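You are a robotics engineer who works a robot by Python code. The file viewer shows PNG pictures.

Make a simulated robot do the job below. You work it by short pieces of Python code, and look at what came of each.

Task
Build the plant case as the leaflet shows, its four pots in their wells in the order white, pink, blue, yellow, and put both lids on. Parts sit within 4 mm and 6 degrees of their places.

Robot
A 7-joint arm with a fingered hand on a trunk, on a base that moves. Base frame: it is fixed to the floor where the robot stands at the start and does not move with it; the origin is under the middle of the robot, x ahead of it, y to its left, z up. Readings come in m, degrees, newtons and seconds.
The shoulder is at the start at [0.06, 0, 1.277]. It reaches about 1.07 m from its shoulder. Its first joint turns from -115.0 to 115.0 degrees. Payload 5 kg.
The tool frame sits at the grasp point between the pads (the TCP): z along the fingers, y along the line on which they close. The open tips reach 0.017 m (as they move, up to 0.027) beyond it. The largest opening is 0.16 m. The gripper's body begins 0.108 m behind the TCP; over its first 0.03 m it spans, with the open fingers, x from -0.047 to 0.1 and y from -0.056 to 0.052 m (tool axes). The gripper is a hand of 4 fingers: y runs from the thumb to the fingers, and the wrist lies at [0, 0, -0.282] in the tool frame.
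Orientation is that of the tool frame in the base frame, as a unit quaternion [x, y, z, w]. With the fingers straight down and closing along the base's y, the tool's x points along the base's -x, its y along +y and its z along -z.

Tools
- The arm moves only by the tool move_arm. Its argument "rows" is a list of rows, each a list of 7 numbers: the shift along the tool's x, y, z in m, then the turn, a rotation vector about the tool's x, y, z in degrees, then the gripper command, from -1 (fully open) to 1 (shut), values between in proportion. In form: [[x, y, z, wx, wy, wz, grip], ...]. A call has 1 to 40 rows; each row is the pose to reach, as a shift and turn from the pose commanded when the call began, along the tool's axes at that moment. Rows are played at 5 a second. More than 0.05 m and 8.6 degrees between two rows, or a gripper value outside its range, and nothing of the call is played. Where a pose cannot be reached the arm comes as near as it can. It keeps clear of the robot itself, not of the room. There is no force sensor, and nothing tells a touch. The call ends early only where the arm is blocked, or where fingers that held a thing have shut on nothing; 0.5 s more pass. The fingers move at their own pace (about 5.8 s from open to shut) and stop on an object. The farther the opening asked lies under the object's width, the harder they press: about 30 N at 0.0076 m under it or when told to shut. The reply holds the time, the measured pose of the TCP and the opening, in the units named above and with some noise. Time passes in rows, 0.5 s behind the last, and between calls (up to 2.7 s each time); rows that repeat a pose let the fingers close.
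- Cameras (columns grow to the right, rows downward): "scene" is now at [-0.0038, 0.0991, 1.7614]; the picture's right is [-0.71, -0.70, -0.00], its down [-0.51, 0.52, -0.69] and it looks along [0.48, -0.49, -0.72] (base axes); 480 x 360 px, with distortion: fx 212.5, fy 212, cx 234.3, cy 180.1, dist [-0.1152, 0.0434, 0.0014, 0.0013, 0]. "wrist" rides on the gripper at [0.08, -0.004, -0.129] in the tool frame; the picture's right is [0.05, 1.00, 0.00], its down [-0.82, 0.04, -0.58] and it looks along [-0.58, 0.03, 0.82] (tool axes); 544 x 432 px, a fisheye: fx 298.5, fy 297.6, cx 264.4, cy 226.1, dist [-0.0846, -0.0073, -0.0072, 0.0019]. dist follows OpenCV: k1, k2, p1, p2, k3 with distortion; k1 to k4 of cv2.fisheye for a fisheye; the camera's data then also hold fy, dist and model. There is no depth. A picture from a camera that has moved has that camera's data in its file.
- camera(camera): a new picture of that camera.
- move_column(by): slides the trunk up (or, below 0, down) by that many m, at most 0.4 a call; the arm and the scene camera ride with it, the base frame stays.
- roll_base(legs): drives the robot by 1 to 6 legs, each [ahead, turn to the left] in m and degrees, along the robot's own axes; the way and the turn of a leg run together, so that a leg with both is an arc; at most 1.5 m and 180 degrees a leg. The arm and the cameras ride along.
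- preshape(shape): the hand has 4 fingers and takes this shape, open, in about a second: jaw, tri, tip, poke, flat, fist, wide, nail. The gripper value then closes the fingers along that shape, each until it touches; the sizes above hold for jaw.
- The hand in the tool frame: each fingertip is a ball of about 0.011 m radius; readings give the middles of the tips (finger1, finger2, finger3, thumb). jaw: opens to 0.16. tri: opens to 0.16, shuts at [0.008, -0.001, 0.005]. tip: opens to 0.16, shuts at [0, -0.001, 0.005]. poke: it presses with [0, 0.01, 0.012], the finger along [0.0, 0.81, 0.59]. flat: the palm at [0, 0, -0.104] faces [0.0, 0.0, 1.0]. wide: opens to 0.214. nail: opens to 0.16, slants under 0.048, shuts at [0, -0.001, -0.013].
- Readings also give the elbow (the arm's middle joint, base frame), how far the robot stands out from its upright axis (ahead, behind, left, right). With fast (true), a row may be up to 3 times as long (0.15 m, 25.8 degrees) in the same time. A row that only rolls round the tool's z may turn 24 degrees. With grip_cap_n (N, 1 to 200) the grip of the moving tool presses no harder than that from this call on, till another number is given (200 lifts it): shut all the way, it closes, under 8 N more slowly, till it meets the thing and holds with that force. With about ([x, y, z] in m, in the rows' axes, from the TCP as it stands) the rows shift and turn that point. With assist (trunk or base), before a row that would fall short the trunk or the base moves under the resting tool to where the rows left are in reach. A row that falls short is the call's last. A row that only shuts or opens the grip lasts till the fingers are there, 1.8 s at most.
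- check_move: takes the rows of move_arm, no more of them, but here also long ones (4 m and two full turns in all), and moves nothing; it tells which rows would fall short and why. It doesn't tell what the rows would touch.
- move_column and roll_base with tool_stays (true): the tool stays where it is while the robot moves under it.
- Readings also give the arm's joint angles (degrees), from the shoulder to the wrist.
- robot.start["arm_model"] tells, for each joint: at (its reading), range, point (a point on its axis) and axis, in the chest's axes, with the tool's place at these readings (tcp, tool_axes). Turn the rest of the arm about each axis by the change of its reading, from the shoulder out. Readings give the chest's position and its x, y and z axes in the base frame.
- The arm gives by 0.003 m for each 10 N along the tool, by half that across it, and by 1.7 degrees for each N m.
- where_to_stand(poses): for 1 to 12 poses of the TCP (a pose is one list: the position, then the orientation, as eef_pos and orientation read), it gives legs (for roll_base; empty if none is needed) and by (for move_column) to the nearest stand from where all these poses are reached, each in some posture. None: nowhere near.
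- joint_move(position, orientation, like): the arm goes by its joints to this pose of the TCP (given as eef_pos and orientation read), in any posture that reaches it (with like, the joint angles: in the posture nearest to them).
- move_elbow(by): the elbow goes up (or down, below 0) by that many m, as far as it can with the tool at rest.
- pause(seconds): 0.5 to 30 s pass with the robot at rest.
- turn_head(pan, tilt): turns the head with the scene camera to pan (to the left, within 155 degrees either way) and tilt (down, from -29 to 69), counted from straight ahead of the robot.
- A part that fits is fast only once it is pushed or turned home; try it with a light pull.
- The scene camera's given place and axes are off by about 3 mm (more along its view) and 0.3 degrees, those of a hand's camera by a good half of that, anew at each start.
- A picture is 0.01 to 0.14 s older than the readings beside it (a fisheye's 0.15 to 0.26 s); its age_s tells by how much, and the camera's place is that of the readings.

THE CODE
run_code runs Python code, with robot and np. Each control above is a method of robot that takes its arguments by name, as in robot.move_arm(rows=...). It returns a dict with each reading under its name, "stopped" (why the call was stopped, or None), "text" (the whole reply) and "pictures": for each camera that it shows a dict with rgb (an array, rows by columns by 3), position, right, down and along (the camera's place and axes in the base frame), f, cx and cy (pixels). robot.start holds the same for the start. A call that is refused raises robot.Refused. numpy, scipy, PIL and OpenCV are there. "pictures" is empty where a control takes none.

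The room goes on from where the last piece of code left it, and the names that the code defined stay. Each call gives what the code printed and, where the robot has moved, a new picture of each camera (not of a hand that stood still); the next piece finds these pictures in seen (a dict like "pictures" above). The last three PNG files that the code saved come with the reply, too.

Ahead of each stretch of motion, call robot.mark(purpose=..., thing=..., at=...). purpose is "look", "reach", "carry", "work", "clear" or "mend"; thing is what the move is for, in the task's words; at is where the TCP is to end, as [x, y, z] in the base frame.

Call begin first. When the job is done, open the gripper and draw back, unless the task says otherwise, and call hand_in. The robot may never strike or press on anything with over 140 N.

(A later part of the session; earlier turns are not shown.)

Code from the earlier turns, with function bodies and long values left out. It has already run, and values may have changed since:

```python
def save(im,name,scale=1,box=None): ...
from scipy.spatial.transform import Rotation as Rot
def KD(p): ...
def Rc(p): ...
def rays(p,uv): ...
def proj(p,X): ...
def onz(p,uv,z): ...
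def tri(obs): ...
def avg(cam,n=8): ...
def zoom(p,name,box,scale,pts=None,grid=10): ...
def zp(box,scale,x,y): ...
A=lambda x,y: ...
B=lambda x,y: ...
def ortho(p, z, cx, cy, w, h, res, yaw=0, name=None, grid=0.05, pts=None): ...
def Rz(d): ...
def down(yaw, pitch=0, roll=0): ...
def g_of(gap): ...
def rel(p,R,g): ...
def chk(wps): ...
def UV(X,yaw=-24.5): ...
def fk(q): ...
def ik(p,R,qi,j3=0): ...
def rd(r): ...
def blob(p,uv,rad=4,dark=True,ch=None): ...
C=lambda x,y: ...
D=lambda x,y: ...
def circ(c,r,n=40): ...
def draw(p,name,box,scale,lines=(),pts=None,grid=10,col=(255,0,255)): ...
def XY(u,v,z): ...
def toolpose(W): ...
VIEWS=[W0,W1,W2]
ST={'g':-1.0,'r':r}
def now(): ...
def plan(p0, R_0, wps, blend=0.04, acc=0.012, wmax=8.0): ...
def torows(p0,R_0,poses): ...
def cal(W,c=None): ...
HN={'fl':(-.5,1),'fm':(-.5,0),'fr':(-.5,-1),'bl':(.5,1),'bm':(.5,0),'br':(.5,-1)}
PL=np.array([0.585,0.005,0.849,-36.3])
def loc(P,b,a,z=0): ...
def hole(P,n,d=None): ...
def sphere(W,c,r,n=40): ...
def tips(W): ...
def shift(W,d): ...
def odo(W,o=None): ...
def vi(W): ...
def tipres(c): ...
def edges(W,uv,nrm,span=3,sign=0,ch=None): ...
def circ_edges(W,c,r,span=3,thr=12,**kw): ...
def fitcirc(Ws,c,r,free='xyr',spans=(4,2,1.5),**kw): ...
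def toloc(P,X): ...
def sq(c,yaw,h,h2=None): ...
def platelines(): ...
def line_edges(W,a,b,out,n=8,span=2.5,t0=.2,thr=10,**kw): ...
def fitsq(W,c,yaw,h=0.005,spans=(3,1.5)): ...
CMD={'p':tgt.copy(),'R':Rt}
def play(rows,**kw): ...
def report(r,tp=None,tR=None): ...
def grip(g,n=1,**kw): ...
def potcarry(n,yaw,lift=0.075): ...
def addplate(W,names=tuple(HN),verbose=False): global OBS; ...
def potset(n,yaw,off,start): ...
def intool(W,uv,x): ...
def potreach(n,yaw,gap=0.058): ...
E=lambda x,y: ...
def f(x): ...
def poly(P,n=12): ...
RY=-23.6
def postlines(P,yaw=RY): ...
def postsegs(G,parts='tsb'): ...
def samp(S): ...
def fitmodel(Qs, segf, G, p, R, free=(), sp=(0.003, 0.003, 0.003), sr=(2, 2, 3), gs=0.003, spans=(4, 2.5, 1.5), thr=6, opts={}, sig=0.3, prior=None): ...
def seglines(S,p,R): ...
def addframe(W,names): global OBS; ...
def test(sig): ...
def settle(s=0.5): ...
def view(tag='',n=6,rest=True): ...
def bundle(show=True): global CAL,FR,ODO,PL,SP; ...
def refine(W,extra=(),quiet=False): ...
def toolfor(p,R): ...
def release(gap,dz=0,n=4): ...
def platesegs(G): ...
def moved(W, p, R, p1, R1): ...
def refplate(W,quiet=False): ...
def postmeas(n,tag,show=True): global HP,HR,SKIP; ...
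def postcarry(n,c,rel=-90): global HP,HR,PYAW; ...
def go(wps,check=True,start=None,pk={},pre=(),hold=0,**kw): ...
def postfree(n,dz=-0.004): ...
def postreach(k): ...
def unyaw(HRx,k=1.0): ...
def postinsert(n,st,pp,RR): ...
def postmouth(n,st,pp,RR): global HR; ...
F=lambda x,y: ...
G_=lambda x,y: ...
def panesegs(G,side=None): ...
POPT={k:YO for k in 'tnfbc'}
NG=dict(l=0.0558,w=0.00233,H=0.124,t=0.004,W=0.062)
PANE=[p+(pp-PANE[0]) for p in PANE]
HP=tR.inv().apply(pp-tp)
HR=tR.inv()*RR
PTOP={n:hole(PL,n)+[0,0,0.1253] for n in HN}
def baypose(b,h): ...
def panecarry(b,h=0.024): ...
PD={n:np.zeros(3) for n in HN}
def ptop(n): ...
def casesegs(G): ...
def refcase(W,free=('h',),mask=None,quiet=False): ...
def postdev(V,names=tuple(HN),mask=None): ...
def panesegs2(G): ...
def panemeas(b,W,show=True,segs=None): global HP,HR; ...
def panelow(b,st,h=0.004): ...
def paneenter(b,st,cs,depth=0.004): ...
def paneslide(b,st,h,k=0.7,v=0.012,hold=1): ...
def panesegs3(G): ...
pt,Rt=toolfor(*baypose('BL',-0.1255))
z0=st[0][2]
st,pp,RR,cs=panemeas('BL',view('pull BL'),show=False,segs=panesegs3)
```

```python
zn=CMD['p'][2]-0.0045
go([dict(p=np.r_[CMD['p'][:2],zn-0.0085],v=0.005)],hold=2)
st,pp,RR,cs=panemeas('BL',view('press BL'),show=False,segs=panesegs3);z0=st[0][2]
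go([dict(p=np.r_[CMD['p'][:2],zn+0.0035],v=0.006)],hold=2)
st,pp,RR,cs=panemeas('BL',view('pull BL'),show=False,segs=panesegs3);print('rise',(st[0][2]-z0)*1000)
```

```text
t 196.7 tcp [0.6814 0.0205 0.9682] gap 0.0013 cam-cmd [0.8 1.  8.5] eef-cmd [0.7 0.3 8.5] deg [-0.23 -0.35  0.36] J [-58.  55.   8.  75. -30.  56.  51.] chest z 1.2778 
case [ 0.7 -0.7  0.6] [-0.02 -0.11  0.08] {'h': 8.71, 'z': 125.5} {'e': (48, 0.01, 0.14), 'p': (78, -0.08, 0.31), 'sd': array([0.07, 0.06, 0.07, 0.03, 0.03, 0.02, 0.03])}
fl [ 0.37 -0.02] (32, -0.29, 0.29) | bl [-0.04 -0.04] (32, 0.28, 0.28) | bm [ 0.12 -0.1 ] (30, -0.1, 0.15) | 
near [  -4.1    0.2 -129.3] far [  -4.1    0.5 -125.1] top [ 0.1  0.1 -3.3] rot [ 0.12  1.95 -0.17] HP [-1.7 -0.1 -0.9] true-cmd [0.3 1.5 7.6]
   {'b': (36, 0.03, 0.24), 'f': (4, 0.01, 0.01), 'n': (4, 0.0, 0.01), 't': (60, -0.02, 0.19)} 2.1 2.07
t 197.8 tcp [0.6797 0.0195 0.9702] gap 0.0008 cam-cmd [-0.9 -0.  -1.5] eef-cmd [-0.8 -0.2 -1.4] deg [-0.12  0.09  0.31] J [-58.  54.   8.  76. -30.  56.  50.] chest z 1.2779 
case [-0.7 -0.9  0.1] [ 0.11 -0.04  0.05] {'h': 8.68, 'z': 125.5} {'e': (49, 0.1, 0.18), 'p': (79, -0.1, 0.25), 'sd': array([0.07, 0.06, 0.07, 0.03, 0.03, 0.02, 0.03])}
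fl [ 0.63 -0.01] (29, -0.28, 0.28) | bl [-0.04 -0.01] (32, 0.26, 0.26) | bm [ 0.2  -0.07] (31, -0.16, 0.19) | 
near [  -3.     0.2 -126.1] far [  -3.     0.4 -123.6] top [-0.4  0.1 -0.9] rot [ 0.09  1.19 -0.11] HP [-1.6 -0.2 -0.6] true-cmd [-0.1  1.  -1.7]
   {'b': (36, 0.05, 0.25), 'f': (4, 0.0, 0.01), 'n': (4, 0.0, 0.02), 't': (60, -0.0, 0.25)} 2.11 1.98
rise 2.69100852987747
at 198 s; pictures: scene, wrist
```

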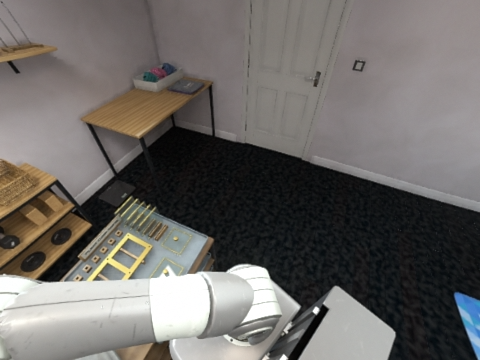

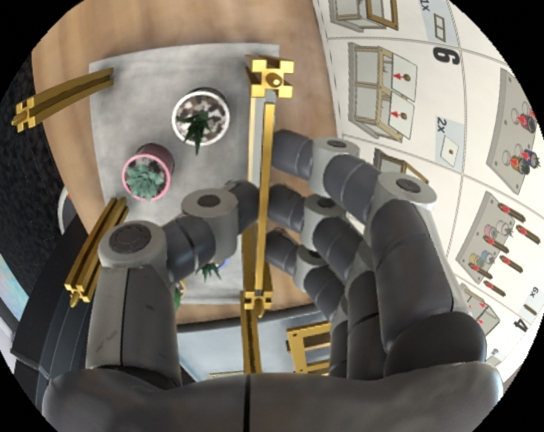

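```python
def panefree(b,dz):
    robot.mark(purpose='clear',thing='pane',at=list(CMD['p']+[0,0,dz]))
    p0,R_0=CMD['p'],CMD['R'];r=play(torows(p0,R_0,[(p0+[0,0,dz],R_0,1.0)]*(dz<0)+[(p0+[0,0,dz],R_0,g_of(0.012))]*2));report(r)
    W=view('free '+b);V=refcase(W);c,Rb=baypose(b,-0.1255)
    pp,RR,G2,info=fitmodel([cal(V)],panesegs3,NG,c,Rb,free=('w','wb'),gs=0.0002,sp=(.002,.002,.003),sr=(1,.05,1),opts=POPT)
    print('pane',b,np.round(Rb.inv().apply(pp-c)*1000,1),np.round((Rb.inv()*RR).as_rotvec(degrees=True),2),'true-cmd',np.round((toolpose(V)[0]-CMD['p'])*1000,1));postdev(V)
def panereach(k,lean):
    Rg=down(RY-90,0,6.6);eu=Rz(RY).apply([1,0,0]);pg=PANE[k]-0.003*eu+[0,0,-0.007]-Rg.apply([0,0.0,0.0048])-OFFR
    robot.mark(purpose='reach',thing='pane',at=list(pg));pa=pg+eu*(0.002+lean)
    go([dict(p=CMD['p']+[0,0,0.07],b=0.035),dict(p=np.r_[pa[:2],1.03],R=Rg,b=0.04),dict(p=pa+[0,0,0.025]),dict(p=pa+[0,0,0.008],v=0.008,b=0.002),dict(p=pg,v=0.004)],hold=2)
    W=view('at pane%d'%(k+1));V=addframe(W,['fr','br']);tp,tR=toolpose(V)
    pp,RR,G2,info=fitmodel([cal(V)],panesegs,NG,PANE[k],Rz(RY+90),free=('w',),gs=.0002,sp=(.002,.004,.001),sr=(2,.1,1),opts=POPT,spans=(7,4,2,1.5));c=tR.inv().apply(pp+RR.apply([0,0,-0.007])-tp)
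    print('pane',np.round(Rz(-RY).apply(pp-PANE[k])*1000,1),np.round((Rz(RY+90).inv()*RR).as_rotvec(degrees=True),2),'contact',np.round(c*1000,1),'true-cmd',np.round((tp-CMD['p'])*1000,1),info)
    draw(cal(V),'a.png',(200,60,420,300),4,seglines(panesegs(G2),pp,RR)+(seglines(panesegs(NG),PANE[k+1],Rz(RY+90)) if k<5 else []))
    return c
OFFR=np.array([0.0006,0.001,0.0002]);HPp=np.array([-0.0008,-0.0004,-0.0025])
_t=refcase([W for W in VIEWS if W.get('tag')=='low BL'][0],quiet=True);tp_,tR_=toolpose(_t)
pp_,RR_,_,_=fitmodel([cal(_t)],panesegs2,NG,tp_+tR_.apply(HPp),baypose('BL',0)[1],free=('w','wb'),gs=0.0002,sp=(.002,.002,.001),sr=(3,2,2),opts=POPT);HRp=tR_.inv()*RR_
panefree('BL',-0.004)
c=panereach(1,0.0046)
```

```text
t 199.5 tcp [0.6802 0.0214 0.9667] gap 0.0120 cam-cmd [-0.5  1.9 -1. ] eef-cmd [-2.3 -0.6 -1.1] deg [-0.22 -0.03  0.34] J [-58.  55.   8.  76. -30.  56.  51.] chest z 1.2779 
case [ 0.8  0.4 -0.7] [-0.05 -0.08 -0.06] {'h': 8.75, 'z': 125.5} {'e': (42, 0.06, 0.12), 'p': (81, -0.18, 0.33), 'sd': array([0.08, 0.06, 0.07, 0.03, 0.03, 0.02, 0.03])}
pane BL [ 0.6 -0.6  1.4] [0.52 0.   0.08] true-cmd [-1.2  1.5 -0.4]
fl [0.12 0.01] (32, -0.31, 0.31) | bl [-0.   0.1] (32, 0.22, 0.22) | bm [ 0.03 -0.01] (32, -0.08, 0.21) | 
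t 205.2 tcp [ 0.4583 -0.6072  0.9465] gap 0.0132 cam-cmd [ 0.  -0.9  1.2] eef-cmd [-0.3 -2.2  1.9] deg [-0.02  0.25 -0.01] J [ 11.  46.  12.  99. -22.  35. -22.] chest z 1.2778 
fr 3.52 br 3.49 refine [-1.01  0.94  0.74  0.03  0.03 -0.01] res 0.10
pane [-1.6 -0.1  0.7] [-0.51  0.01 -0.2 ] contact [1.4 2.5 6. ] true-cmd [-1.1  0.1  1.9] {'b': (10, 0.25, 0.25), 'c': (3, -0.0, 0.0), 'f': (4, -0.01, 0.03), 'n': (4, -0.0, 0.03), 't': (60, -0.07, 0.24), 'sd': array([0.08, 0.04, 0.17, 0.05, 0.06, 0.05, 0.02])}
at 205 s; pictures: scene, wrist, a.png
```

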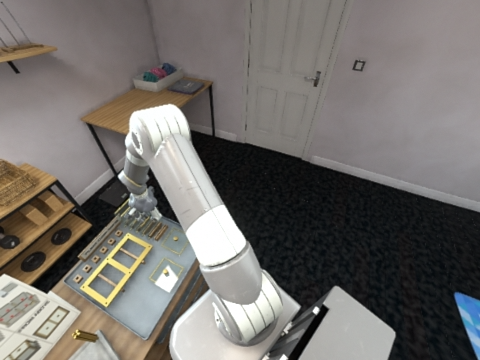

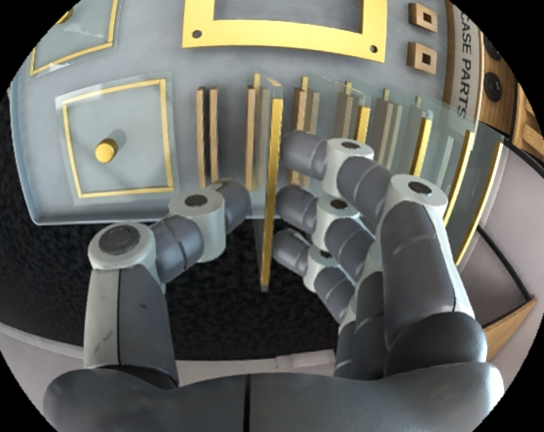

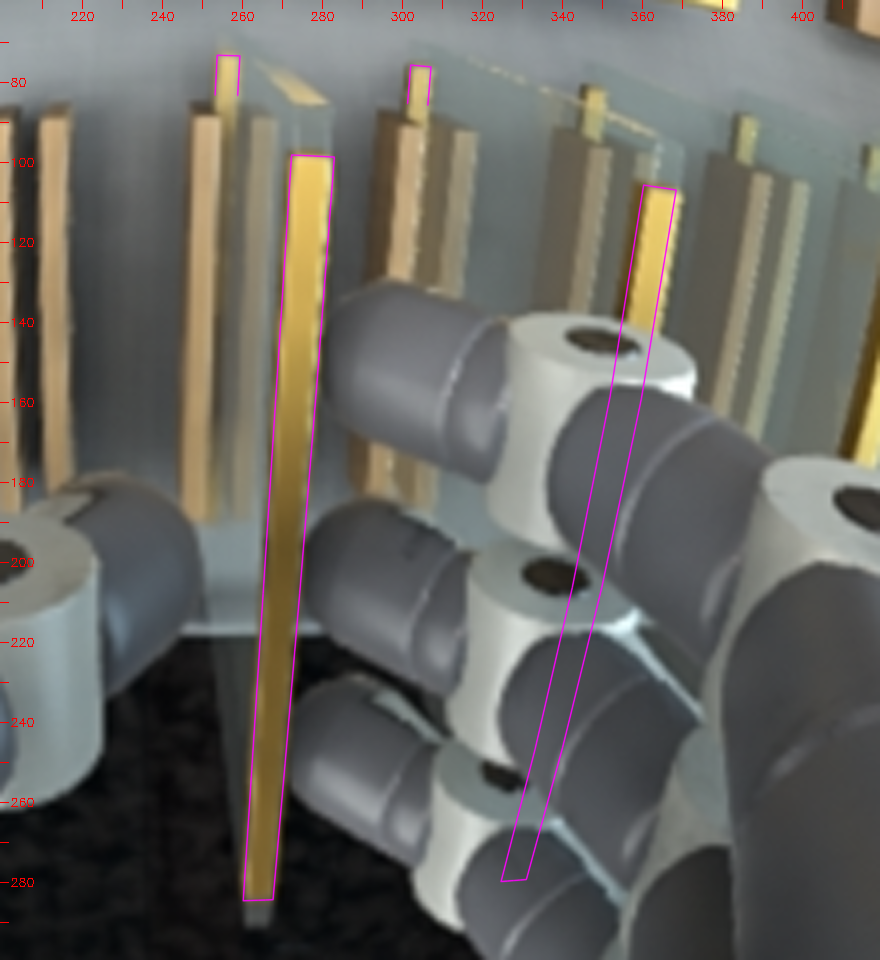

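```python
def panegrab(b,c):
    global HP,HR
    r=play([[c[0],c[1]-0.001,c[2]-0.0048,0,0,0,1.0]]*3,grip_cap_n=20);report(r)
    W=view('gripped');V=addframe(W,['fr','br']);tp,tR=toolpose(V)
    pp,RR,G2,info=fitmodel([cal(V)],panesegs,NG,tp+tR.apply(HPp),tR*HRp,free=('w',),gs=.0002,sp=(.002,.002,.002),sr=(2,.5,1),opts=POPT,spans=(4,2,1.5))
    HP=tR.inv().apply(pp-tp);HR=HRp;print('HP',np.round(HP*1000,1),np.round((HRp.inv()*tR.inv()*RR).as_rotvec(degrees=True),2),info['t'])
    assert np.linalg.norm(HP-HPp)<0.003 and info['t'][0]>50
    for k in HN: PTOP[k]=ptop(k)
    return panemeas(b,panecarry(b,0.022))
st,pp,RR,cs=panegrab('FL',c)
```

```text
t 206.4 tcp [ 0.4613 -0.6052  0.9452] gap 0.0008 cam-cmd [0.9 0.4 0.9] eef-cmd [ 0.7 -0.4 -0.2] deg [ 0.04  0.2  -0.04] J [ 11.  46.  12.  99. -22.  35. -21.] chest z 1.2778 
fr 3.54 br 3.47 refine [-1.86  0.21 -0.01  0.01  0.05 -0.01] res 0.05
HP [-0.5 -1.7 -2.9] [-1.16 -0.18 -0.12] (60, -0.05, 0.26)
t 212.9 tcp [0.5739 0.1009 1.1144] gap 0.0016 cam-cmd [ 0.3  1.3 -0.3] eef-cmd [-1.7  0.4 -0.7] deg [ 0.1  -0.05  0.11] J [-59.  36.  21.  89. -38.  67.  61.] chest z 1.2781 
case [ 1.1  1.2 -0.6] [ 0.19 -0.02 -0.14] {'h': 8.8, 'z': 125.5} {'e': (46, -0.14, 0.16), 'p': (72, -0.01, 0.2), 'sd': array([0.09, 0.09, 0.17, 0.04, 0.04, 0.03, 0.05])}
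fl [ 0.04 -0.08] (32, 0.06, 0.11) | fr [0.07 0.59] (32, -0.24, 0.25) | bl [0.14 0.05] (32, -0.01, 0.26) | 
near [ 1.1  2.  23.6] far [ 1.1  2.4 22.6] top [  0.1   0.3 147.1] rot [ 0.85 -0.48 -0.15] HP [-0.7 -0.6 -3.9] true-cmd [-0.9  1.  -0. ]
   {'b': (44, 0.04, 0.2), 'c': (3, -0.03, 0.03), 'f': (4, 0.0, 0.05), 'n': (4, -0.0, 0.03), 't': (60, -0.01, 0.25)} 2.03 2.0
at 213 s; pictures: scene, wrist, a.png
```

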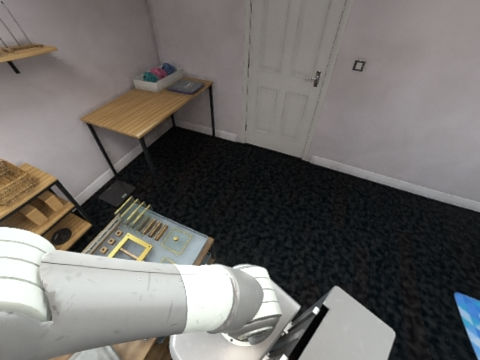

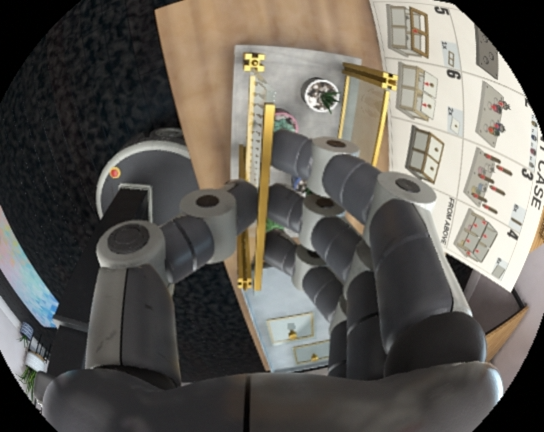

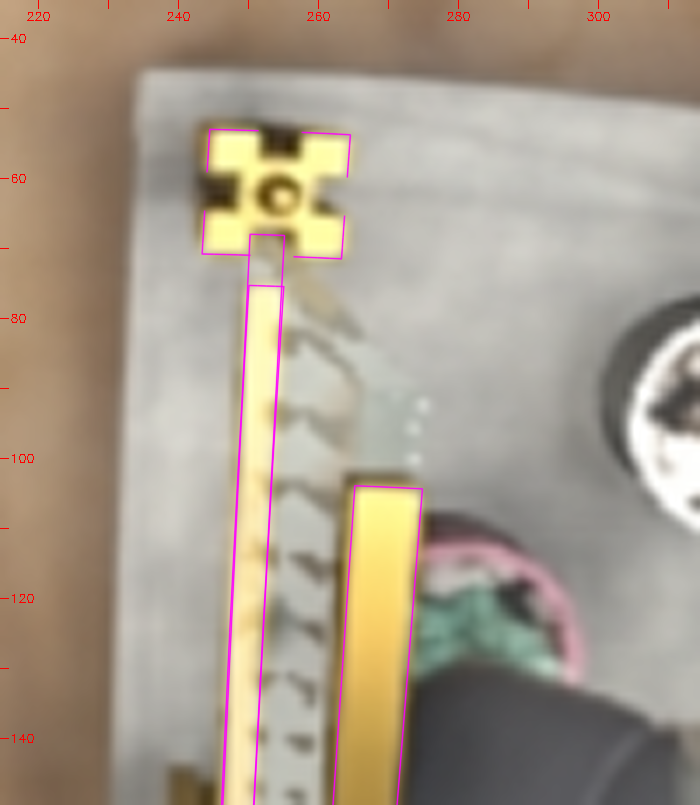

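```python
PD['fl'][:2]=[.0002,-.00033];PD['fm'][:2]=[.00015,-.00015]
st,pp,RR,cs=panelow('FL',st)
if abs(cs[0][1]-cs[1][1])<0.9 and min(cs[0][2],cs[1][2])>1.5:
    st,pp,RR,cs=paneenter('FL',st,cs+[[0.2,0,0]]*3)
```

```text
t 214.4 tcp [0.5744 0.1009 1.0949] gap 0.0019 cam-cmd [ 0.6  1.6 -0.7] eef-cmd [-0.9  0.8 -1.2] deg [-0.   -0.09  0.  ] J [-60.  37.  20.  89. -39.  65.  64.] chest z 1.2781 
case [ 0.1  0.1 -0.5] [-0.03 -0.03 -0.14] {'h': 8.73, 'z': 125.5} {'e': (44, 0.01, 0.14), 'p': (72, -0.06, 0.22), 'sd': array([0.09, 0.08, 0.15, 0.04, 0.04, 0.03, 0.05])}
fl [ 0.09 -0.  ] (32, 0.11, 0.15) | fr [-0.13  0.17] (31, -0.14, 0.14) | bl [0.09 0.1 ] (32, -0.01, 0.23) | 
near [ 1.3 -0.8  3.8] far [ 1.3 -1.1  3.7] top [  1.1  -0.8 127.8] rot [-0.06 -0.07  0.14] HP [-0.8 -0.6 -3.8] true-cmd [ 0.4  1.4 -0.1]
   {'b': (44, 0.03, 0.17), 'c': (3, -0.01, 0.02), 'f': (4, 0.04, 0.12), 'n': (4, 0.0, 0.03), 't': (60, -0.02, 0.26)} 2.05 2.03
t 215.9 tcp [0.5728 0.0996 1.0873] gap 0.0019 cam-cmd [ 0.7  1.  -0.6] eef-cmd [-0.4 -0.9 -0.8] deg [ 0.08 -0.12 -0.05] J [-60.  38.  20.  90. -39.  64.  64.] chest z 1.2781 
case [ 1.3  0.6 -0.6] [ 0.09  0.03 -0.19] {'h': 8.8, 'z': 125.5} {'e': (46, -0.08, 0.15), 'p': (72, -0.01, 0.11), 'sd': array([0.08, 0.08, 0.13, 0.04, 0.04, 0.02, 0.04])}
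fl [ 0.06 -0.06] (32, 0.03, 0.06) | fr [-0.04  0.19] (32, -0.1, 0.1) | bl [0.01 0.14] (32, 0.05, 0.15) | 
near [-1.4  0.7 -3.8] far [-1.4  0.3 -4.2] top [ -1.8   0.9 120. ] rot [-0.21 -0.19  0.18] HP [-0.8 -0.6 -3.9] true-cmd [-1.1  0.7 -0.1]
   {'b': (44, 0.01, 0.13), 'c': (3, -0.02, 0.05), 'f': (4, 0.01, 0.06), 'n': (4, 0.0, 0.02), 't': (60, -0.02, 0.26)} 2.05 2.04
at 216 s; pictures: scene, wrist, a.png
```

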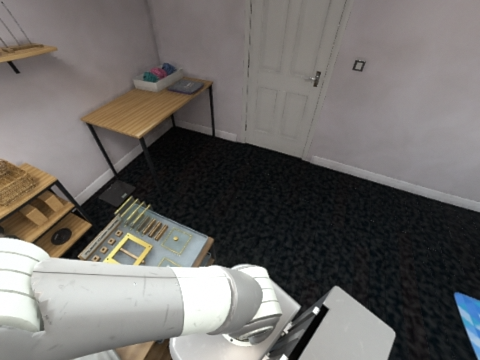

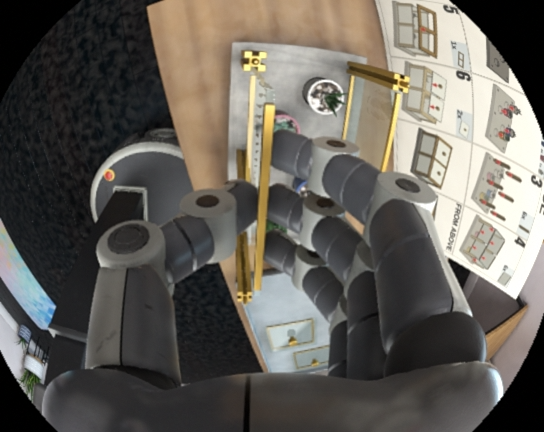

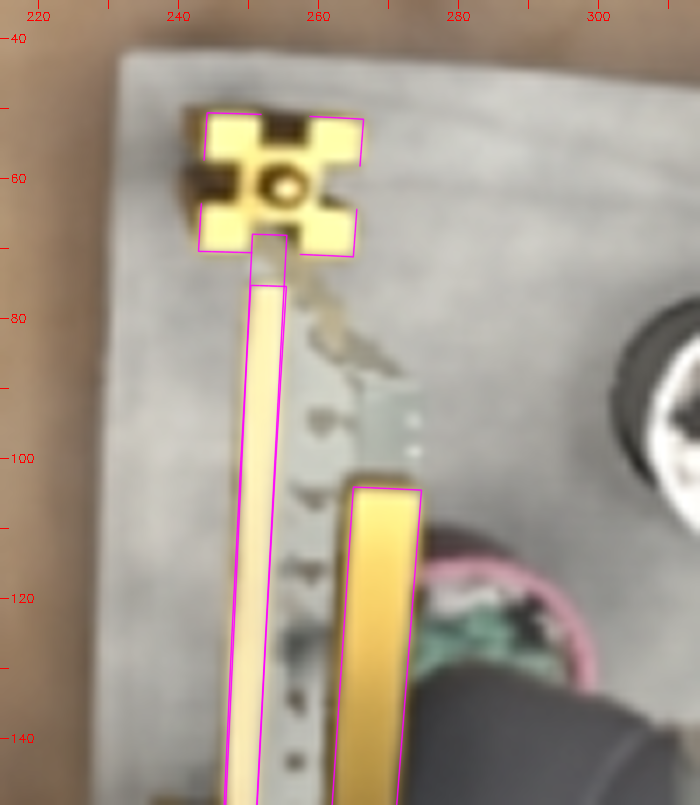

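```python
def panedown(b,st):
    c,Rb=baypose(b,-0.1255);pt,Rt=toolfor(c+Rb.apply([-0.0005,0,0]),Rb);Rt=st[1]*Rot.from_rotvec((st[1].inv()*Rt).as_rotvec()*0.6)
    pt[:2]=st[0][:2]+0.75*(pt[:2]-st[0][:2])
    robot.mark(purpose='work',thing='pane',at=list(pt))
    go([dict(p=np.r_[pt[:2],st[0][2]-0.012],R=Rt,v=0.005,b=0.004),dict(p=pt+[0,0,0.006],v=0.013),dict(p=pt-[0,0,0.003],v=0.004)],start=st,hold=1)
    W=view('down '+b);V=refcase(W);tp,tR=toolpose(V);top=tp+tR.apply(HP)
    print('top over plate %.1f'%((top[2]-PL[2])*1000),'true-cmd',np.round((tp-CMD['p'])*1000,1))
    draw(cal(V),'a.png',(200,40,340,330),3.5,seglines(panesegs(NG),top,tR*HR))
    return abs(top[2]-PL[2]-0.124)<0.002
ok=panedown('FL',st);print(ok)
```

```text
t 219.0 tcp [0.5722 0.0999 0.966 ] gap 0.0022 cam-cmd [-0.7  0.9  2.7] eef-cmd [-0.6 -1.   3.8] deg [ 0.08 -0.3   0.05] J [-62.  48.  18.  91. -41.  50.  73.] chest z 1.2772 
case [ 0.4  0.4 -0.2] [ 0.11 -0.06 -0.16] {'h': 8.62, 'z': 125.5} {'e': (46, -0.04, 0.16), 'p': (72, 0.02, 0.19), 'sd': array([0.07, 0.06, 0.08, 0.03, 0.03, 0.02, 0.03])}
top over plate 123.8 true-cmd [-1.2  0.7  2.7]
True
at 219 s; pictures: scene, wrist, a.png
```

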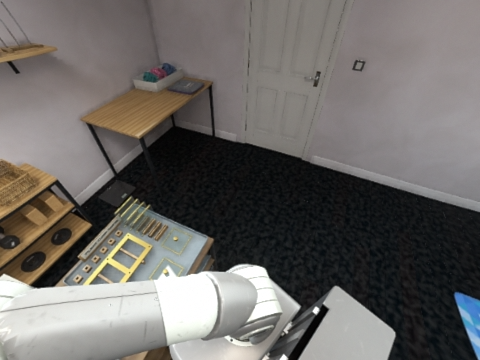

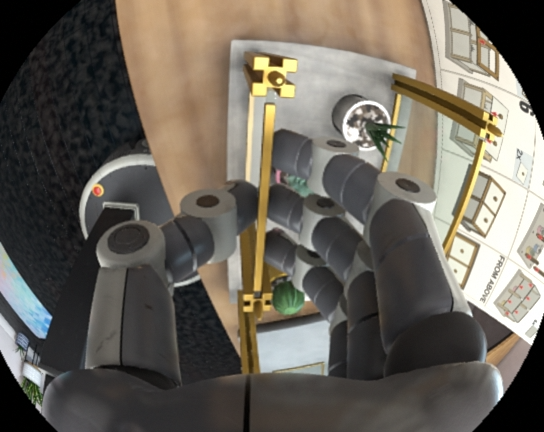

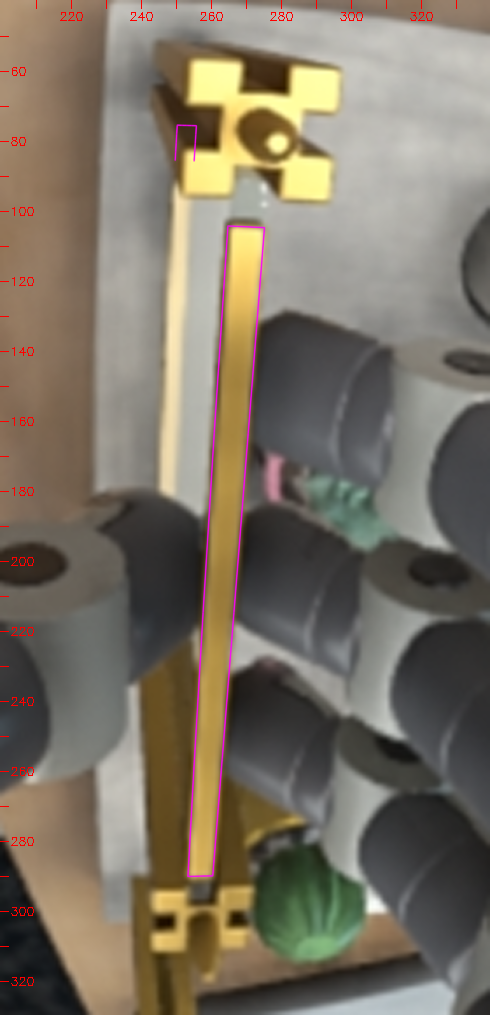

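```python
HRp=HR
panefree('FL',0.0025)
OFFR=np.array([-0.0002,0.001,0.001])
c=panereach(2,0.0)
assert abs(c[0])<0.004 and -0.002<c[1]<0.005 and 0.002<c[2]<0.008
st,pp,RR,cs=panegrab('L',c)
```

```text
t 219.9 tcp [0.5716 0.1001 0.966 ] gap 0.0089 cam-cmd [-1.3  1.1  0.1] eef-cmd [-1.3  0.1 -0.6] deg [ 0.07 -0.09 -0.05] J [-62.  48.  18.  91. -41.  50.  73.] chest z 1.2771 
case [-1.1  0.8 -0.4] [ 0.13  0.14 -0.27] {'h': 8.64, 'z': 125.5} {'e': (48, -0.05, 0.18), 'p': (72, -0.04, 0.2), 'sd': array([0.07, 0.06, 0.08, 0.03, 0.03, 0.02, 0.03])}
pane FL [-1.   0.4  0.5] [-0.01  0.    0.  ] true-cmd [-1.   0.6  0.2]
fl [0.02 0.01] (32, 0.11, 0.16) | fm [-0.08 -0.03] (32, -0.23, 0.23) | bl [-0.08 -0.01] (32, 0.07, 0.19) | 
t 225.8 tcp [ 0.4959 -0.6193  0.9455] gap 0.0126 cam-cmd [0.2 2.9 1. ] eef-cmd [ 0.7 -0.3  1.2] deg [ 0.08  0.02 -0.14] J [ 15.  51.  20.  91. -34.  42. -15.] chest z 1.2767 
fr 3.54 br 3.53 refine [-0.65 -1.25 -0.02 -0.04  0.02 -0.01] res 0.06
pane [-0.4  0.   0.9] [-0.28  0.1  -0.26] contact [-0.4  3.3  4.3] true-cmd [-0.5  1.6  1. ] {'b': (10, 0.22, 0.22), 'c': (3, 0.08, 0.08), 'f': (4, -0.04, 0.05), 'n': (4, -0.03, 0.03), 't': (60, -0.04, 0.26), 'sd': array([0.08, 0.04, 0.17, 0.05, 0.06, 0.05, 0.02])}
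t 226.9 tcp [ 0.4986 -0.623   0.9444] gap 0.0024 cam-cmd [ 0.9  0.5 -0.8] eef-cmd [-0.5 -1.1 -0.5] deg [ 0.02  0.18 -0.14] J [ 15.  51.  20.  90. -34.  42. -15.] chest z 1.2767 
fr 3.53 br 3.46 refine [-0.9   0.21  1.45  0.01  0.03  0.01] res 0.11
HP [ 0.6 -0.7 -2.7] [-0.14  0.42  0.63] (60, -0.08, 0.27)
t 233.7 tcp [0.6655 0.116  1.1149] gap 0.0021 cam-cmd [-1.7  1.5  0. ] eef-cmd [-0.6  0.1  0.7] deg [-0.11 -0.13  0.16] J [-46.  52.  41.  69. -54.  77. -33.] chest z 1.2774 
case [ 0.1 -0.5  0.2] [-0.04  0.06  0.34] {'h': 8.64, 'z': 125.5} {'e': (85, -0.02, 0.15), 'p': (112, -0.07, 0.2), 'sd': array([0.07, 0.08, 0.13, 0.03, 0.03, 0.02, 0.04])}
fl [-0.07 -0.01] (32, 0.1, 0.17) | fm [0.2  0.02] (32, 0.19, 0.19) | fr [-0.28  0.2 ] (31, -0.04, 0.15) | bm [ 0.44 -0.08] (32, -0.21, 0.21) | br [-0.18  0.5 ] (27, 0.01, 0.13) | 
near [ 0.7  0.8 22.2] far [ 0.8  0.2 23.1] top [  1.7  -1.2 146.6] rot [0.77 0.45 0.23] HP [ 0.3  0.3 -3.2] true-cmd [-1.5  1.3  0. ]
   {'b': (44, 0.0, 0.22), 'c': (3, -0.03, 0.03), 'f': (4, 0.01, 0.06), 'n': (4, 0.01, 0.03), 't': (60, 0.04, 0.28)} 1.9 1.89
at 234 s; pictures: scene, wrist, a.png
```

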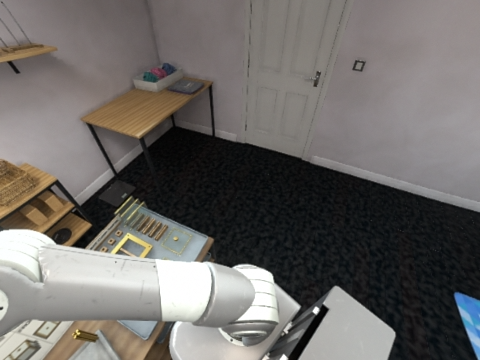

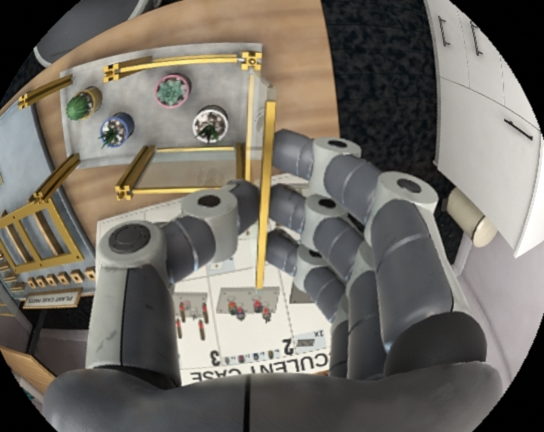

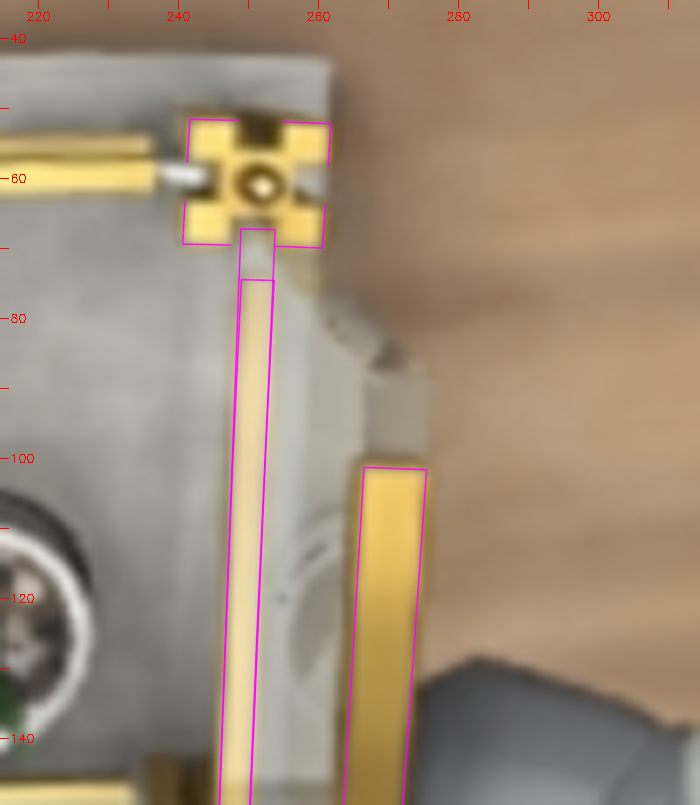

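```python
def paneinsert(b,st,cs):
    c,Rb=baypose(b,0.004);pt,Rt=toolfor(c+Rb.apply([-0.0004,0,0]),Rb);k=0.8
    Rt=st[1]*Rot.from_rotvec((st[1].inv()*Rt).as_rotvec()*k);pt[:2]=st[0][:2]+k*(pt[:2]-st[0][:2]);dz=st[0][2]-pt[2]
    go([dict(p=pt+[0,0,dz*0.6],R=Rt,v=0.006,b=0.003),dict(p=pt,v=0.006)],start=st,hold=3)
    st,pp,RR,cs=panemeas(b,view('low '+b));off0=st[0][2]-CMD['p'][2];H0=(HP.copy(),HR)
    if not(abs(cs[0][1]-cs[1][1])<1.0 and min(cs[0][2],cs[1][2])>1.5): return False,st,cs
    c2=cs+[[0.4,0,0]]*3;c2[:,:2]*=0.75
    st,pp,RR,cs=paneenter(b,st,c2)
    if max(cs[0][2],cs[1][2])>-2.3 or np.degrees((H0[1].inv()*HR).magnitude())>0.8: print('NOT IN');return False,st,cs
    return panedown(b,st),st,cs
ok,st,cs=paneinsert('L',st,cs);print(ok,ST['r']['elbow'])
```

```text
t 235.2 tcp [0.6675 0.1138 1.0964] gap 0.0019 cam-cmd [-0.5  1.   0.1] eef-cmd [-1.7 -1.1  0.3] deg [-0.04  0.02  0.03] J [-45.  53.  41.  70. -54.  74. -32.] chest z 1.2774 
case [ 0.5  0.2 -0. ] [-0.01  0.04 -0.12] {'h': 8.6, 'z': 125.5} {'e': (84, -0.01, 0.18), 'p': (106, -0.04, 0.15), 'sd': array([0.06, 0.08, 0.12, 0.03, 0.03, 0.02, 0.04])}
fl [-0.03  0.07] (32, 0.02, 0.1) | fm [ 0.29 -0.07] (32, 0.09, 0.11) | fr [-0.34  0.25] (32, -0.02, 0.07) | bm [ 0.28 -0.21] (28, -0.16, 0.18) | br [-0.07  0.33] (22, -0.09, 0.14) | 
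near [-0.   0.7  3.9] far [ 0.  -0.   3.6] top [ -0.2   0.1 127.8] rot [ 0.12 -0.11  0.36] HP [ 0.3  0.2 -2.8] true-cmd [-1.4  1.   0.2]
   {'b': (44, 0.01, 0.25), 'c': (3, -0.02, 0.02), 'f': (4, 0.0, 0.02), 'n': (4, 0.01, 0.03), 't': (60, 0.03, 0.3)} 1.9 1.87
t 236.5 tcp [0.668  0.114  1.0888] gap 0.0019 cam-cmd [-0.4  1.2  0.3] eef-cmd [-1.1 -1.3 -0. ] deg [-0.02  0.14  0.06] J [-45.  53.  41.  70. -54.  73. -31.] chest z 1.2774 
case [ 0.3  0.4 -0.2] [ 0.02  0.13 -0.1 ] {'h': 8.64, 'z': 125.5} {'e': (82, -0.02, 0.17), 'p': (108, -0.05, 0.18), 'sd': array([0.06, 0.08, 0.12, 0.03, 0.03, 0.02, 0.04])}
fl [0.04 0.03] (32, 0.13, 0.13) | fm [ 0.15 -0.06] (32, -0.02, 0.09) | fr [-0.31  0.17] (32, -0.13, 0.13) | bm [ 0.22 -0.03] (26, -0.12, 0.12) | br [-0.23  0.41] (27, -0.11, 0.23) | 
near [-0.2  0.5 -3.5] far [-0.2 -0.1 -3.8] top [ -0.5  -0.2 120.3] rot [ 0.2  -0.11  0.28] HP [ 0.3  0.2 -2.7] true-cmd [-1.5  1.   0.6]
   {'b': (44, 0.02, 0.28), 'c': (3, -0.02, 0.02), 'f': (4, -0.0, 0.09), 'n': (4, 0.01, 0.03), 't': (59, 0.1, 0.28)} 1.89 1.87
t 239.8 tcp [0.6672 0.1145 0.966 ] gap 0.0019 cam-cmd [-1.2  1.8  2.2] eef-cmd [-0.7  0.2  3. ] deg [-0.01 -0.01  0.25] J [-47.  62.  37.  72. -55.  60. -25.] chest z 1.2779 
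case [-0.2  0.2 -1.1] [-0.04  0.09 -0.06] {'h': 8.65, 'z': 125.5} {'e': (56, 0.04, 0.24), 'p': (82, -0.04, 0.23), 'sd': array([0.05, 0.08, 0.07, 0.03, 0.03, 0.02, 0.03])}
top over plate 124.0 true-cmd [-1.3  1.6  3.5]
True [0.3897, -0.1471, 1.4303]
at 240 s; pictures: scene, wrist, a.png
```

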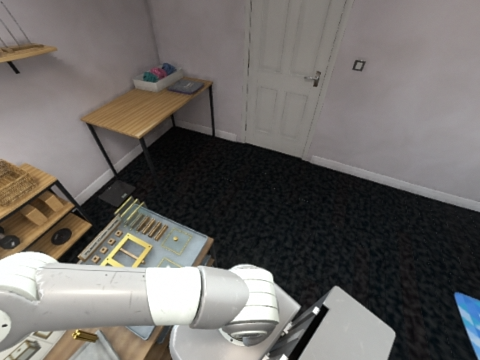

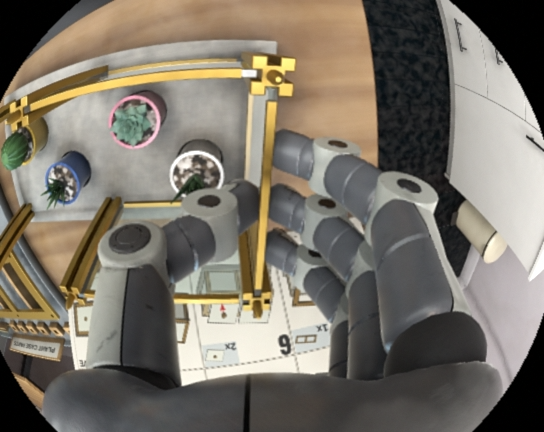

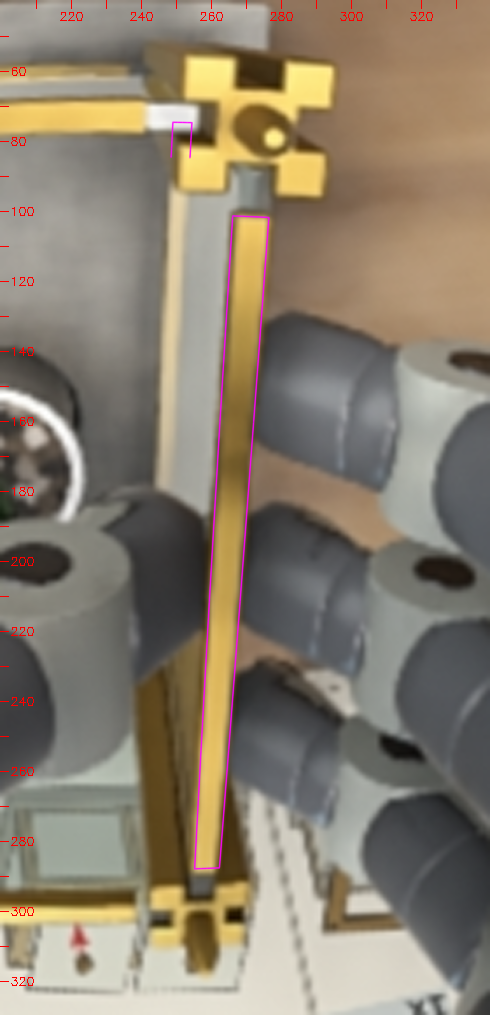

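```python
PD['fm'][:2]=[.00025,-.0002];PD['fr'][:2]=[.00028,-.0003];PD['bm'][:2]=[-.00005,-.00033];PD['br'][:2]=[-.0002,.00015]
panefree('L',0.0025)
OFFR=np.array([-0.0003,0.001,0.001])
c=panereach(3,0.0)
assert abs(c[0])<0.004 and -0.002<c[1]<0.005 and 0.002<c[2]<0.008
st,pp,RR,cs=panegrab('BR',c);print(ST['r']['elbow'])
```

```text
t 240.7 tcp [0.669  0.1145 0.9661] gap 0.0086 cam-cmd [ 0.7  1.7 -0.1] eef-cmd [-0.6  0.9 -0.3] deg [-0.03  0.11  0.19] J [-47.  62.  37.  72. -55.  61. -25.] chest z 1.2776 
case [ 1.2  0.2 -0.7] [-0.05  0.21 -0.11] {'h': 8.67, 'z': 125.5} {'e': (56, 0.02, 0.2), 'p': (83, -0.05, 0.22), 'sd': array([0.05, 0.07, 0.06, 0.03, 0.03, 0.02, 0.03])}
pane L [ 0.1 -0.5  1.3] [ 0.04  0.   -0.14] true-cmd [-1.2  1.6  1. ]
fl [-0.01  0.13] (32, 0.14, 0.14) | fm [ 0.07 -0.06] (31, -0.16, 0.18) | bl [-0.14 -0.26] (32, -0.07, 0.21) | bm [-0.11 -0.53] (15, -0.0, 0.11) | 
t 246.8 tcp [ 0.5331 -0.6381  0.9457] gap 0.0131 cam-cmd [0.6 0.2 1.2] eef-cmd [-0.2 -1.6  1.1] deg [-0.13  0.1   0.11] J [ 14.  56.  23.  82. -39.  48. -15.] chest z 1.278 
fr 3.47 br 3.42 refine [-0.57 -0.2  -0.04 -0.01  0.02 -0.05] res 0.12
pane [ 0.2 -0.1  0.2] [ 0.03  0.02 -0.21] contact [0.7 2.6 5.1] true-cmd [-0.1  0.   1.2] {'b': (10, 0.21, 0.21), 'c': (3, 0.0, 0.03), 'f': (4, 0.01, 0.05), 'n': (4, 0.01, 0.03), 't': (60, -0.08, 0.26), 'sd': array([0.08, 0.04, 0.17, 0.05, 0.06, 0.05, 0.02])}
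t 248.0 tcp [ 0.534  -0.6384  0.9451] gap 0.0007 cam-cmd [-0.4 -0.1  0.6] eef-cmd [ 0.5 -0.7  2.1] deg [-0.1   0.02  0.02] J [ 14.  56.  23.  81. -39.  48. -15.] chest z 1.2779 
fr 3.47 br 3.55 refine [-0.02  0.49  0.93  0.02  0.01  0.01] res 0.08
HP [-0.5 -0.9 -2. ] [-0.45  0.24  0.13] (59, -0.12, 0.25)
t 253.8 tcp [ 0.6001 -0.0882  1.1156] gap 0.0005 cam-cmd [-0.1  0.5 -0.1] eef-cmd [-1.4 -0.3  1.4] deg [-0.12  0.06  0.15] J [-34.  32.  30.  98. -42.  63.  49.] chest z 1.2775 
case [ 1.1  0.1 -0.1] [ 0.01 -0.05  0.04] {'h': 8.87, 'z': 125.5} {'e': (56, 0.06, 0.16), 'p': (69, -0.03, 0.17), 'sd': array([0.07, 0.11, 0.18, 0.05, 0.04, 0.03, 0.05])}
fm [ 0.06 -0.36] (30, 0.03, 0.13) | fr [-0.31 -0.02] (32, -0.09, 0.1) | bm [0.06 0.13] (32, 0.08, 0.11) | 
near [-2.3  1.5 20.6] far [-2.3  0.9 22.3] top [ -0.6   0.4 145.5] rot [0.36 0.79 0.27] HP [-0.8 -0.3 -1.3] true-cmd [-1.1  0.4  0.1]
   {'b': (43, -0.03, 0.18), 'c': (3, 0.01, 0.01), 'f': (4, -0.0, 0.05), 'n': (4, 0.01, 0.03), 't': (60, 0.01, 0.28)} 2.04 2.06
[0.2632, -0.2118, 1.5888]
at 254 s; pictures: scene, wrist, a.png
```

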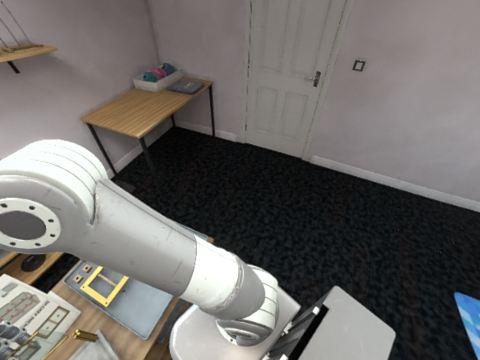

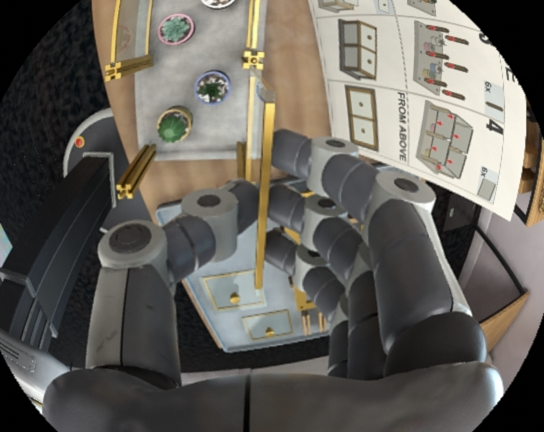

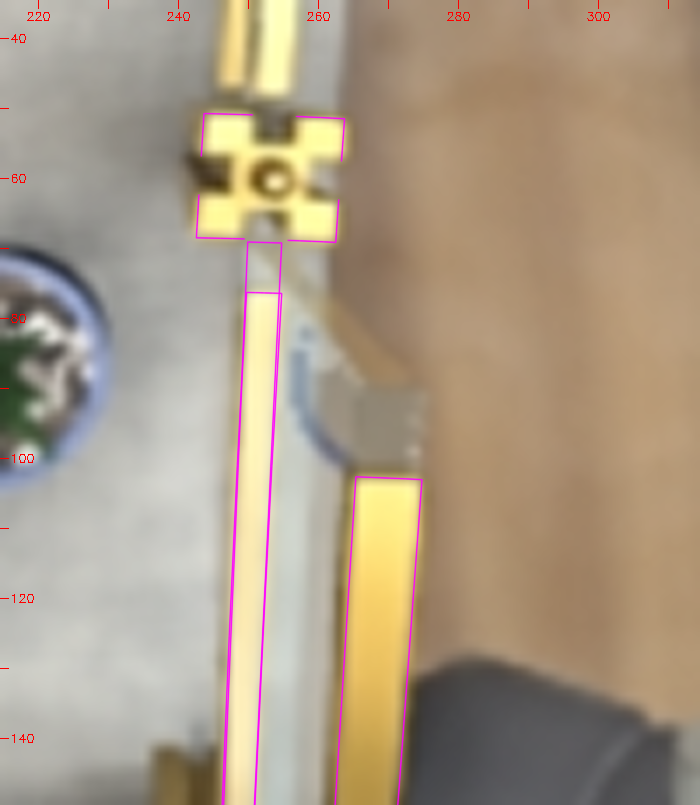

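```python
ok,st,cs=paneinsert('BR',st,cs);print(ok)
```

```text
t 255.3 tcp [ 0.6012 -0.0883  1.0974] gap 0.0005 cam-cmd [ 0.6  0.4 -0.8] eef-cmd [ 0.2 -0.1 -0.4] deg [0.09 0.22 0.28] J [-34.  33.  29.  99. -42.  59.  51.] chest z 1.2775 
case [ 1.6 -0.5 -0.4] [ 0.07  0.   -0.06] {'h': 8.82, 'z': 125.5} {'e': (55, 0.06, 0.13), 'p': (68, -0.07, 0.24), 'sd': array([0.07, 0.1 , 0.18, 0.04, 0.04, 0.03, 0.05])}
fm [ 0.01 -0.33] (29, 0.04, 0.16) | fr [-0.36  0.08] (31, -0.24, 0.24) | bm [0.11 0.09] (32, 0.13, 0.13) | 
near [0.2 1.3 3.5] far [0.2 0.7 3.7] top [  0.4   0.4 127.6] rot [0.27 0.09 0.3 ] HP [-0.8 -0.3 -1.2] true-cmd [-0.9  1.2 -0.3]
   {'b': (44, -0.02, 0.22), 'c': (3, -0.0, 0.02), 'f': (4, -0.01, 0.07), 'n': (4, 0.0, 0.02), 't': (60, 0.01, 0.31)} 2.03 2.01
t 256.7 tcp [ 0.6014 -0.0888  1.0899] gap 0.0005 cam-cmd [ 0.4  0.7 -0.7] eef-cmd [-0.4 -0.4 -0.7] deg [0.08 0.2  0.35] J [-34.  33.  29. 100. -42.  58.  52.] chest z 1.2775 
case [ 2.4  0.6 -0.2] [ 0.02 -0.11  0.04] {'h': 8.81, 'z': 125.5} {'e': (52, 0.04, 0.13), 'p': (72, -0.03, 0.22), 'sd': array([0.07, 0.1 , 0.16, 0.04, 0.04, 0.03, 0.04])}
fm [-0.07 -0.32] (32, 0.02, 0.13) | fr [-0.28  0.08] (32, -0.24, 0.24) | bm [0.08 0.05] (32, 0.09, 0.1) | 
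near [-0.7  0.7 -3.5] far [-0.6 -0.5 -4. ] top [ -1.2  -0.3 120.2] rot [ 0.19 -0.25  0.53] HP [-0.7 -0.3 -1.6] true-cmd [-1.6  0.2 -0.4]
   {'b': (44, -0.01, 0.14), 'c': (3, -0.01, 0.01), 'f': (4, -0.07, 0.12), 'n': (4, -0.0, 0.02), 't': (59, 0.04, 0.29)} 2.02 2.0
t 259.8 tcp [ 0.6018 -0.0889  0.9676] gap 0.0005 cam-cmd [-0.   0.2  1.7] eef-cmd [-1.1 -0.   3.3] deg [-0.1  -0.05  0.12] J [-38.  45.  24. 101. -47.  44.  64.] chest z 1.2771 
case [ 1.2 -0.7 -1.5] [-0.01 -0.05 -0.02] {'h': 8.66, 'z': 125.5} {'e': (26, 0.24, 0.24), 'p': (79, -0.05, 0.31), 'sd': array([0.06, 0.11, 0.1 , 0.05, 0.03, 0.03, 0.03])}
top over plate 124.6 true-cmd [-1.1  0.9  3.2]
True
at 260 s; pictures: scene, wrist, a.png
```

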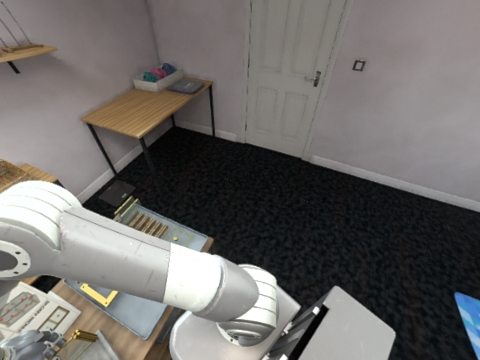

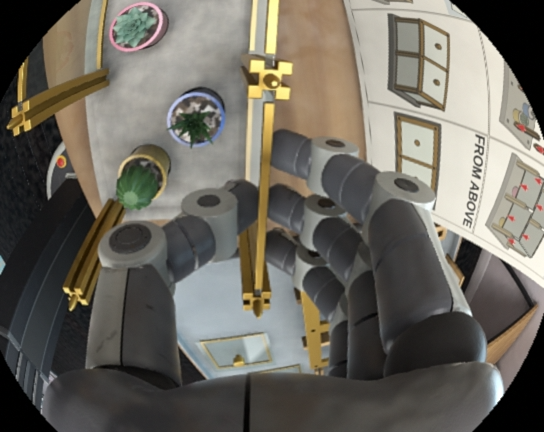

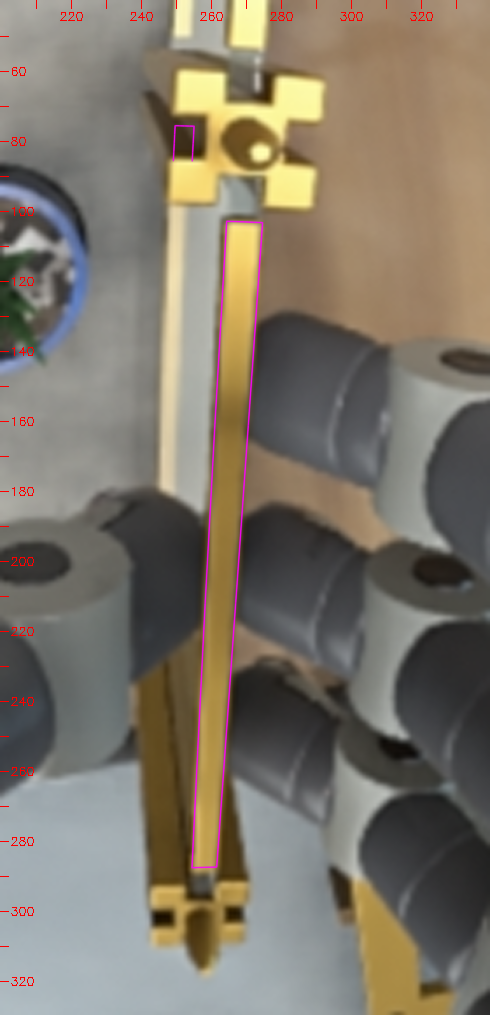

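```python
PD['fr'][:2]=[.0001,-.00025]
panefree('BR',0.0025)
c=panereach(4,0.0)
assert abs(c[0])<0.004 and -0.002<c[1]<0.005 and 0.002<c[2]<0.008
st,pp,RR,cs=panegrab('FR',c+[0,0,0.0005]);print(ST['r']['elbow'])
```

```text
t 260.7 tcp [ 0.6021 -0.0903  0.9679] gap 0.0089 cam-cmd [ 0.3 -1.2 -0.5] eef-cmd [-0.2 -3.5  0.1] deg [-0.15 -0.01  0.04] J [-38.  45.  24. 101. -47.  44.  64.] chest z 1.2763 
case [ 1.3 -1.2 -1.1] [-0.04 -0.03 -0.06] {'h': 8.69, 'z': 125.5} {'e': (28, 0.16, 0.23), 'p': (73, -0.01, 0.23), 'sd': array([0.06, 0.11, 0.1 , 0.05, 0.03, 0.03, 0.03])}
pane BR [ 0.6 -0.5  1. ] [ 0.05  0.   -0.02] true-cmd [-0.9  0.   0.5]
fm [-0.05 -0.35] (32, -0.32, 0.32) | bm [0.25 0.11] (32, 0.15, 0.17) | br [-0.12 -0.04] (31, 0.13, 0.15) | 
t 265.8 tcp [ 0.5686 -0.6539  0.9455] gap 0.0134 cam-cmd [-0.5  0.3  1. ] eef-cmd [ 0.7 -0.4  0.1] deg [-0.08 -0.02 -0.34] J [ 13.  62.  26.  71. -43.  55. -16.] chest z 1.2759 
fr 3.37 br 3.46 refine [-0.23 -0.21 -0.24 -0.01  0.    0.02] res 0.04
pane [0.  0.1 0.9] [ 0.    0.11 -0.28] contact [1.1 3.2 4. ] true-cmd [-0.7  0.1  0.8] {'b': (10, 0.23, 0.23), 'c': (3, 0.1, 0.1), 'f': (4, -0.03, 0.03), 'n': (4, -0.06, 0.08), 't': (60, -0.05, 0.29), 'sd': array([0.08, 0.04, 0.17, 0.05, 0.06, 0.05, 0.02])}
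t 267.0 tcp [ 0.571  -0.6538  0.9449] gap 0.0005 cam-cmd [-0.6  0.4 -0.2] eef-cmd [ 0.7 -0.5  0.9] deg [-0.12 -0.07 -0.24] J [ 13.  62.  26.  71. -43.  55. -16.] chest z 1.2759 
fr 3.3 br 3.47 refine [-0.13  0.48  1.19  0.03  0.03 -0.02] res 0.15
HP [-0.8 -1.4 -1.6] [-0.46  0.53  0.69] (58, -0.05, 0.31)
t 273.5 tcp [ 0.4916 -0.0068  1.1162] gap 0.0000 cam-cmd [-1.   1.5  0.1] eef-cmd [-0.9  0.   0.6] deg [ 0.03  0.14 -0.08] J [-35.  24.  40. 113. -42.  58.  66.] chest z 1.2768 
case [-0.5  1.5  1.4] [0.18 0.12 0.02] {'h': 8.74, 'z': 125.5} {'e': (47, -0.02, 0.15), 'p': (48, 0.03, 0.18), 'sd': array([0.08, 0.15, 0.23, 0.06, 0.04, 0.04, 0.05])}
fm [ 0.1  -0.06] (32, -0.02, 0.1) | bm [0.28 0.1 ] (32, -0.08, 0.23) | 
near [-0.5  3.9 21. ] far [-0.5  2.1 21.3] top [ -0.1   0.8 145.2] rot [1.04 0.15 0.83] HP [-1.  -0.6 -2.2] true-cmd [-1.1  1.  -1.5]
   {'b': (44, -0.03, 0.17), 'c': (3, -0.03, 0.04), 'f': (4, -0.0, 0.05), 'n': (4, 0.0, 0.01), 't': (60, 0.0, 0.25)} 2.09 2.08
[0.2186, -0.1923, 1.6212]
at 274 s; pictures: scene, wrist, a.png
```

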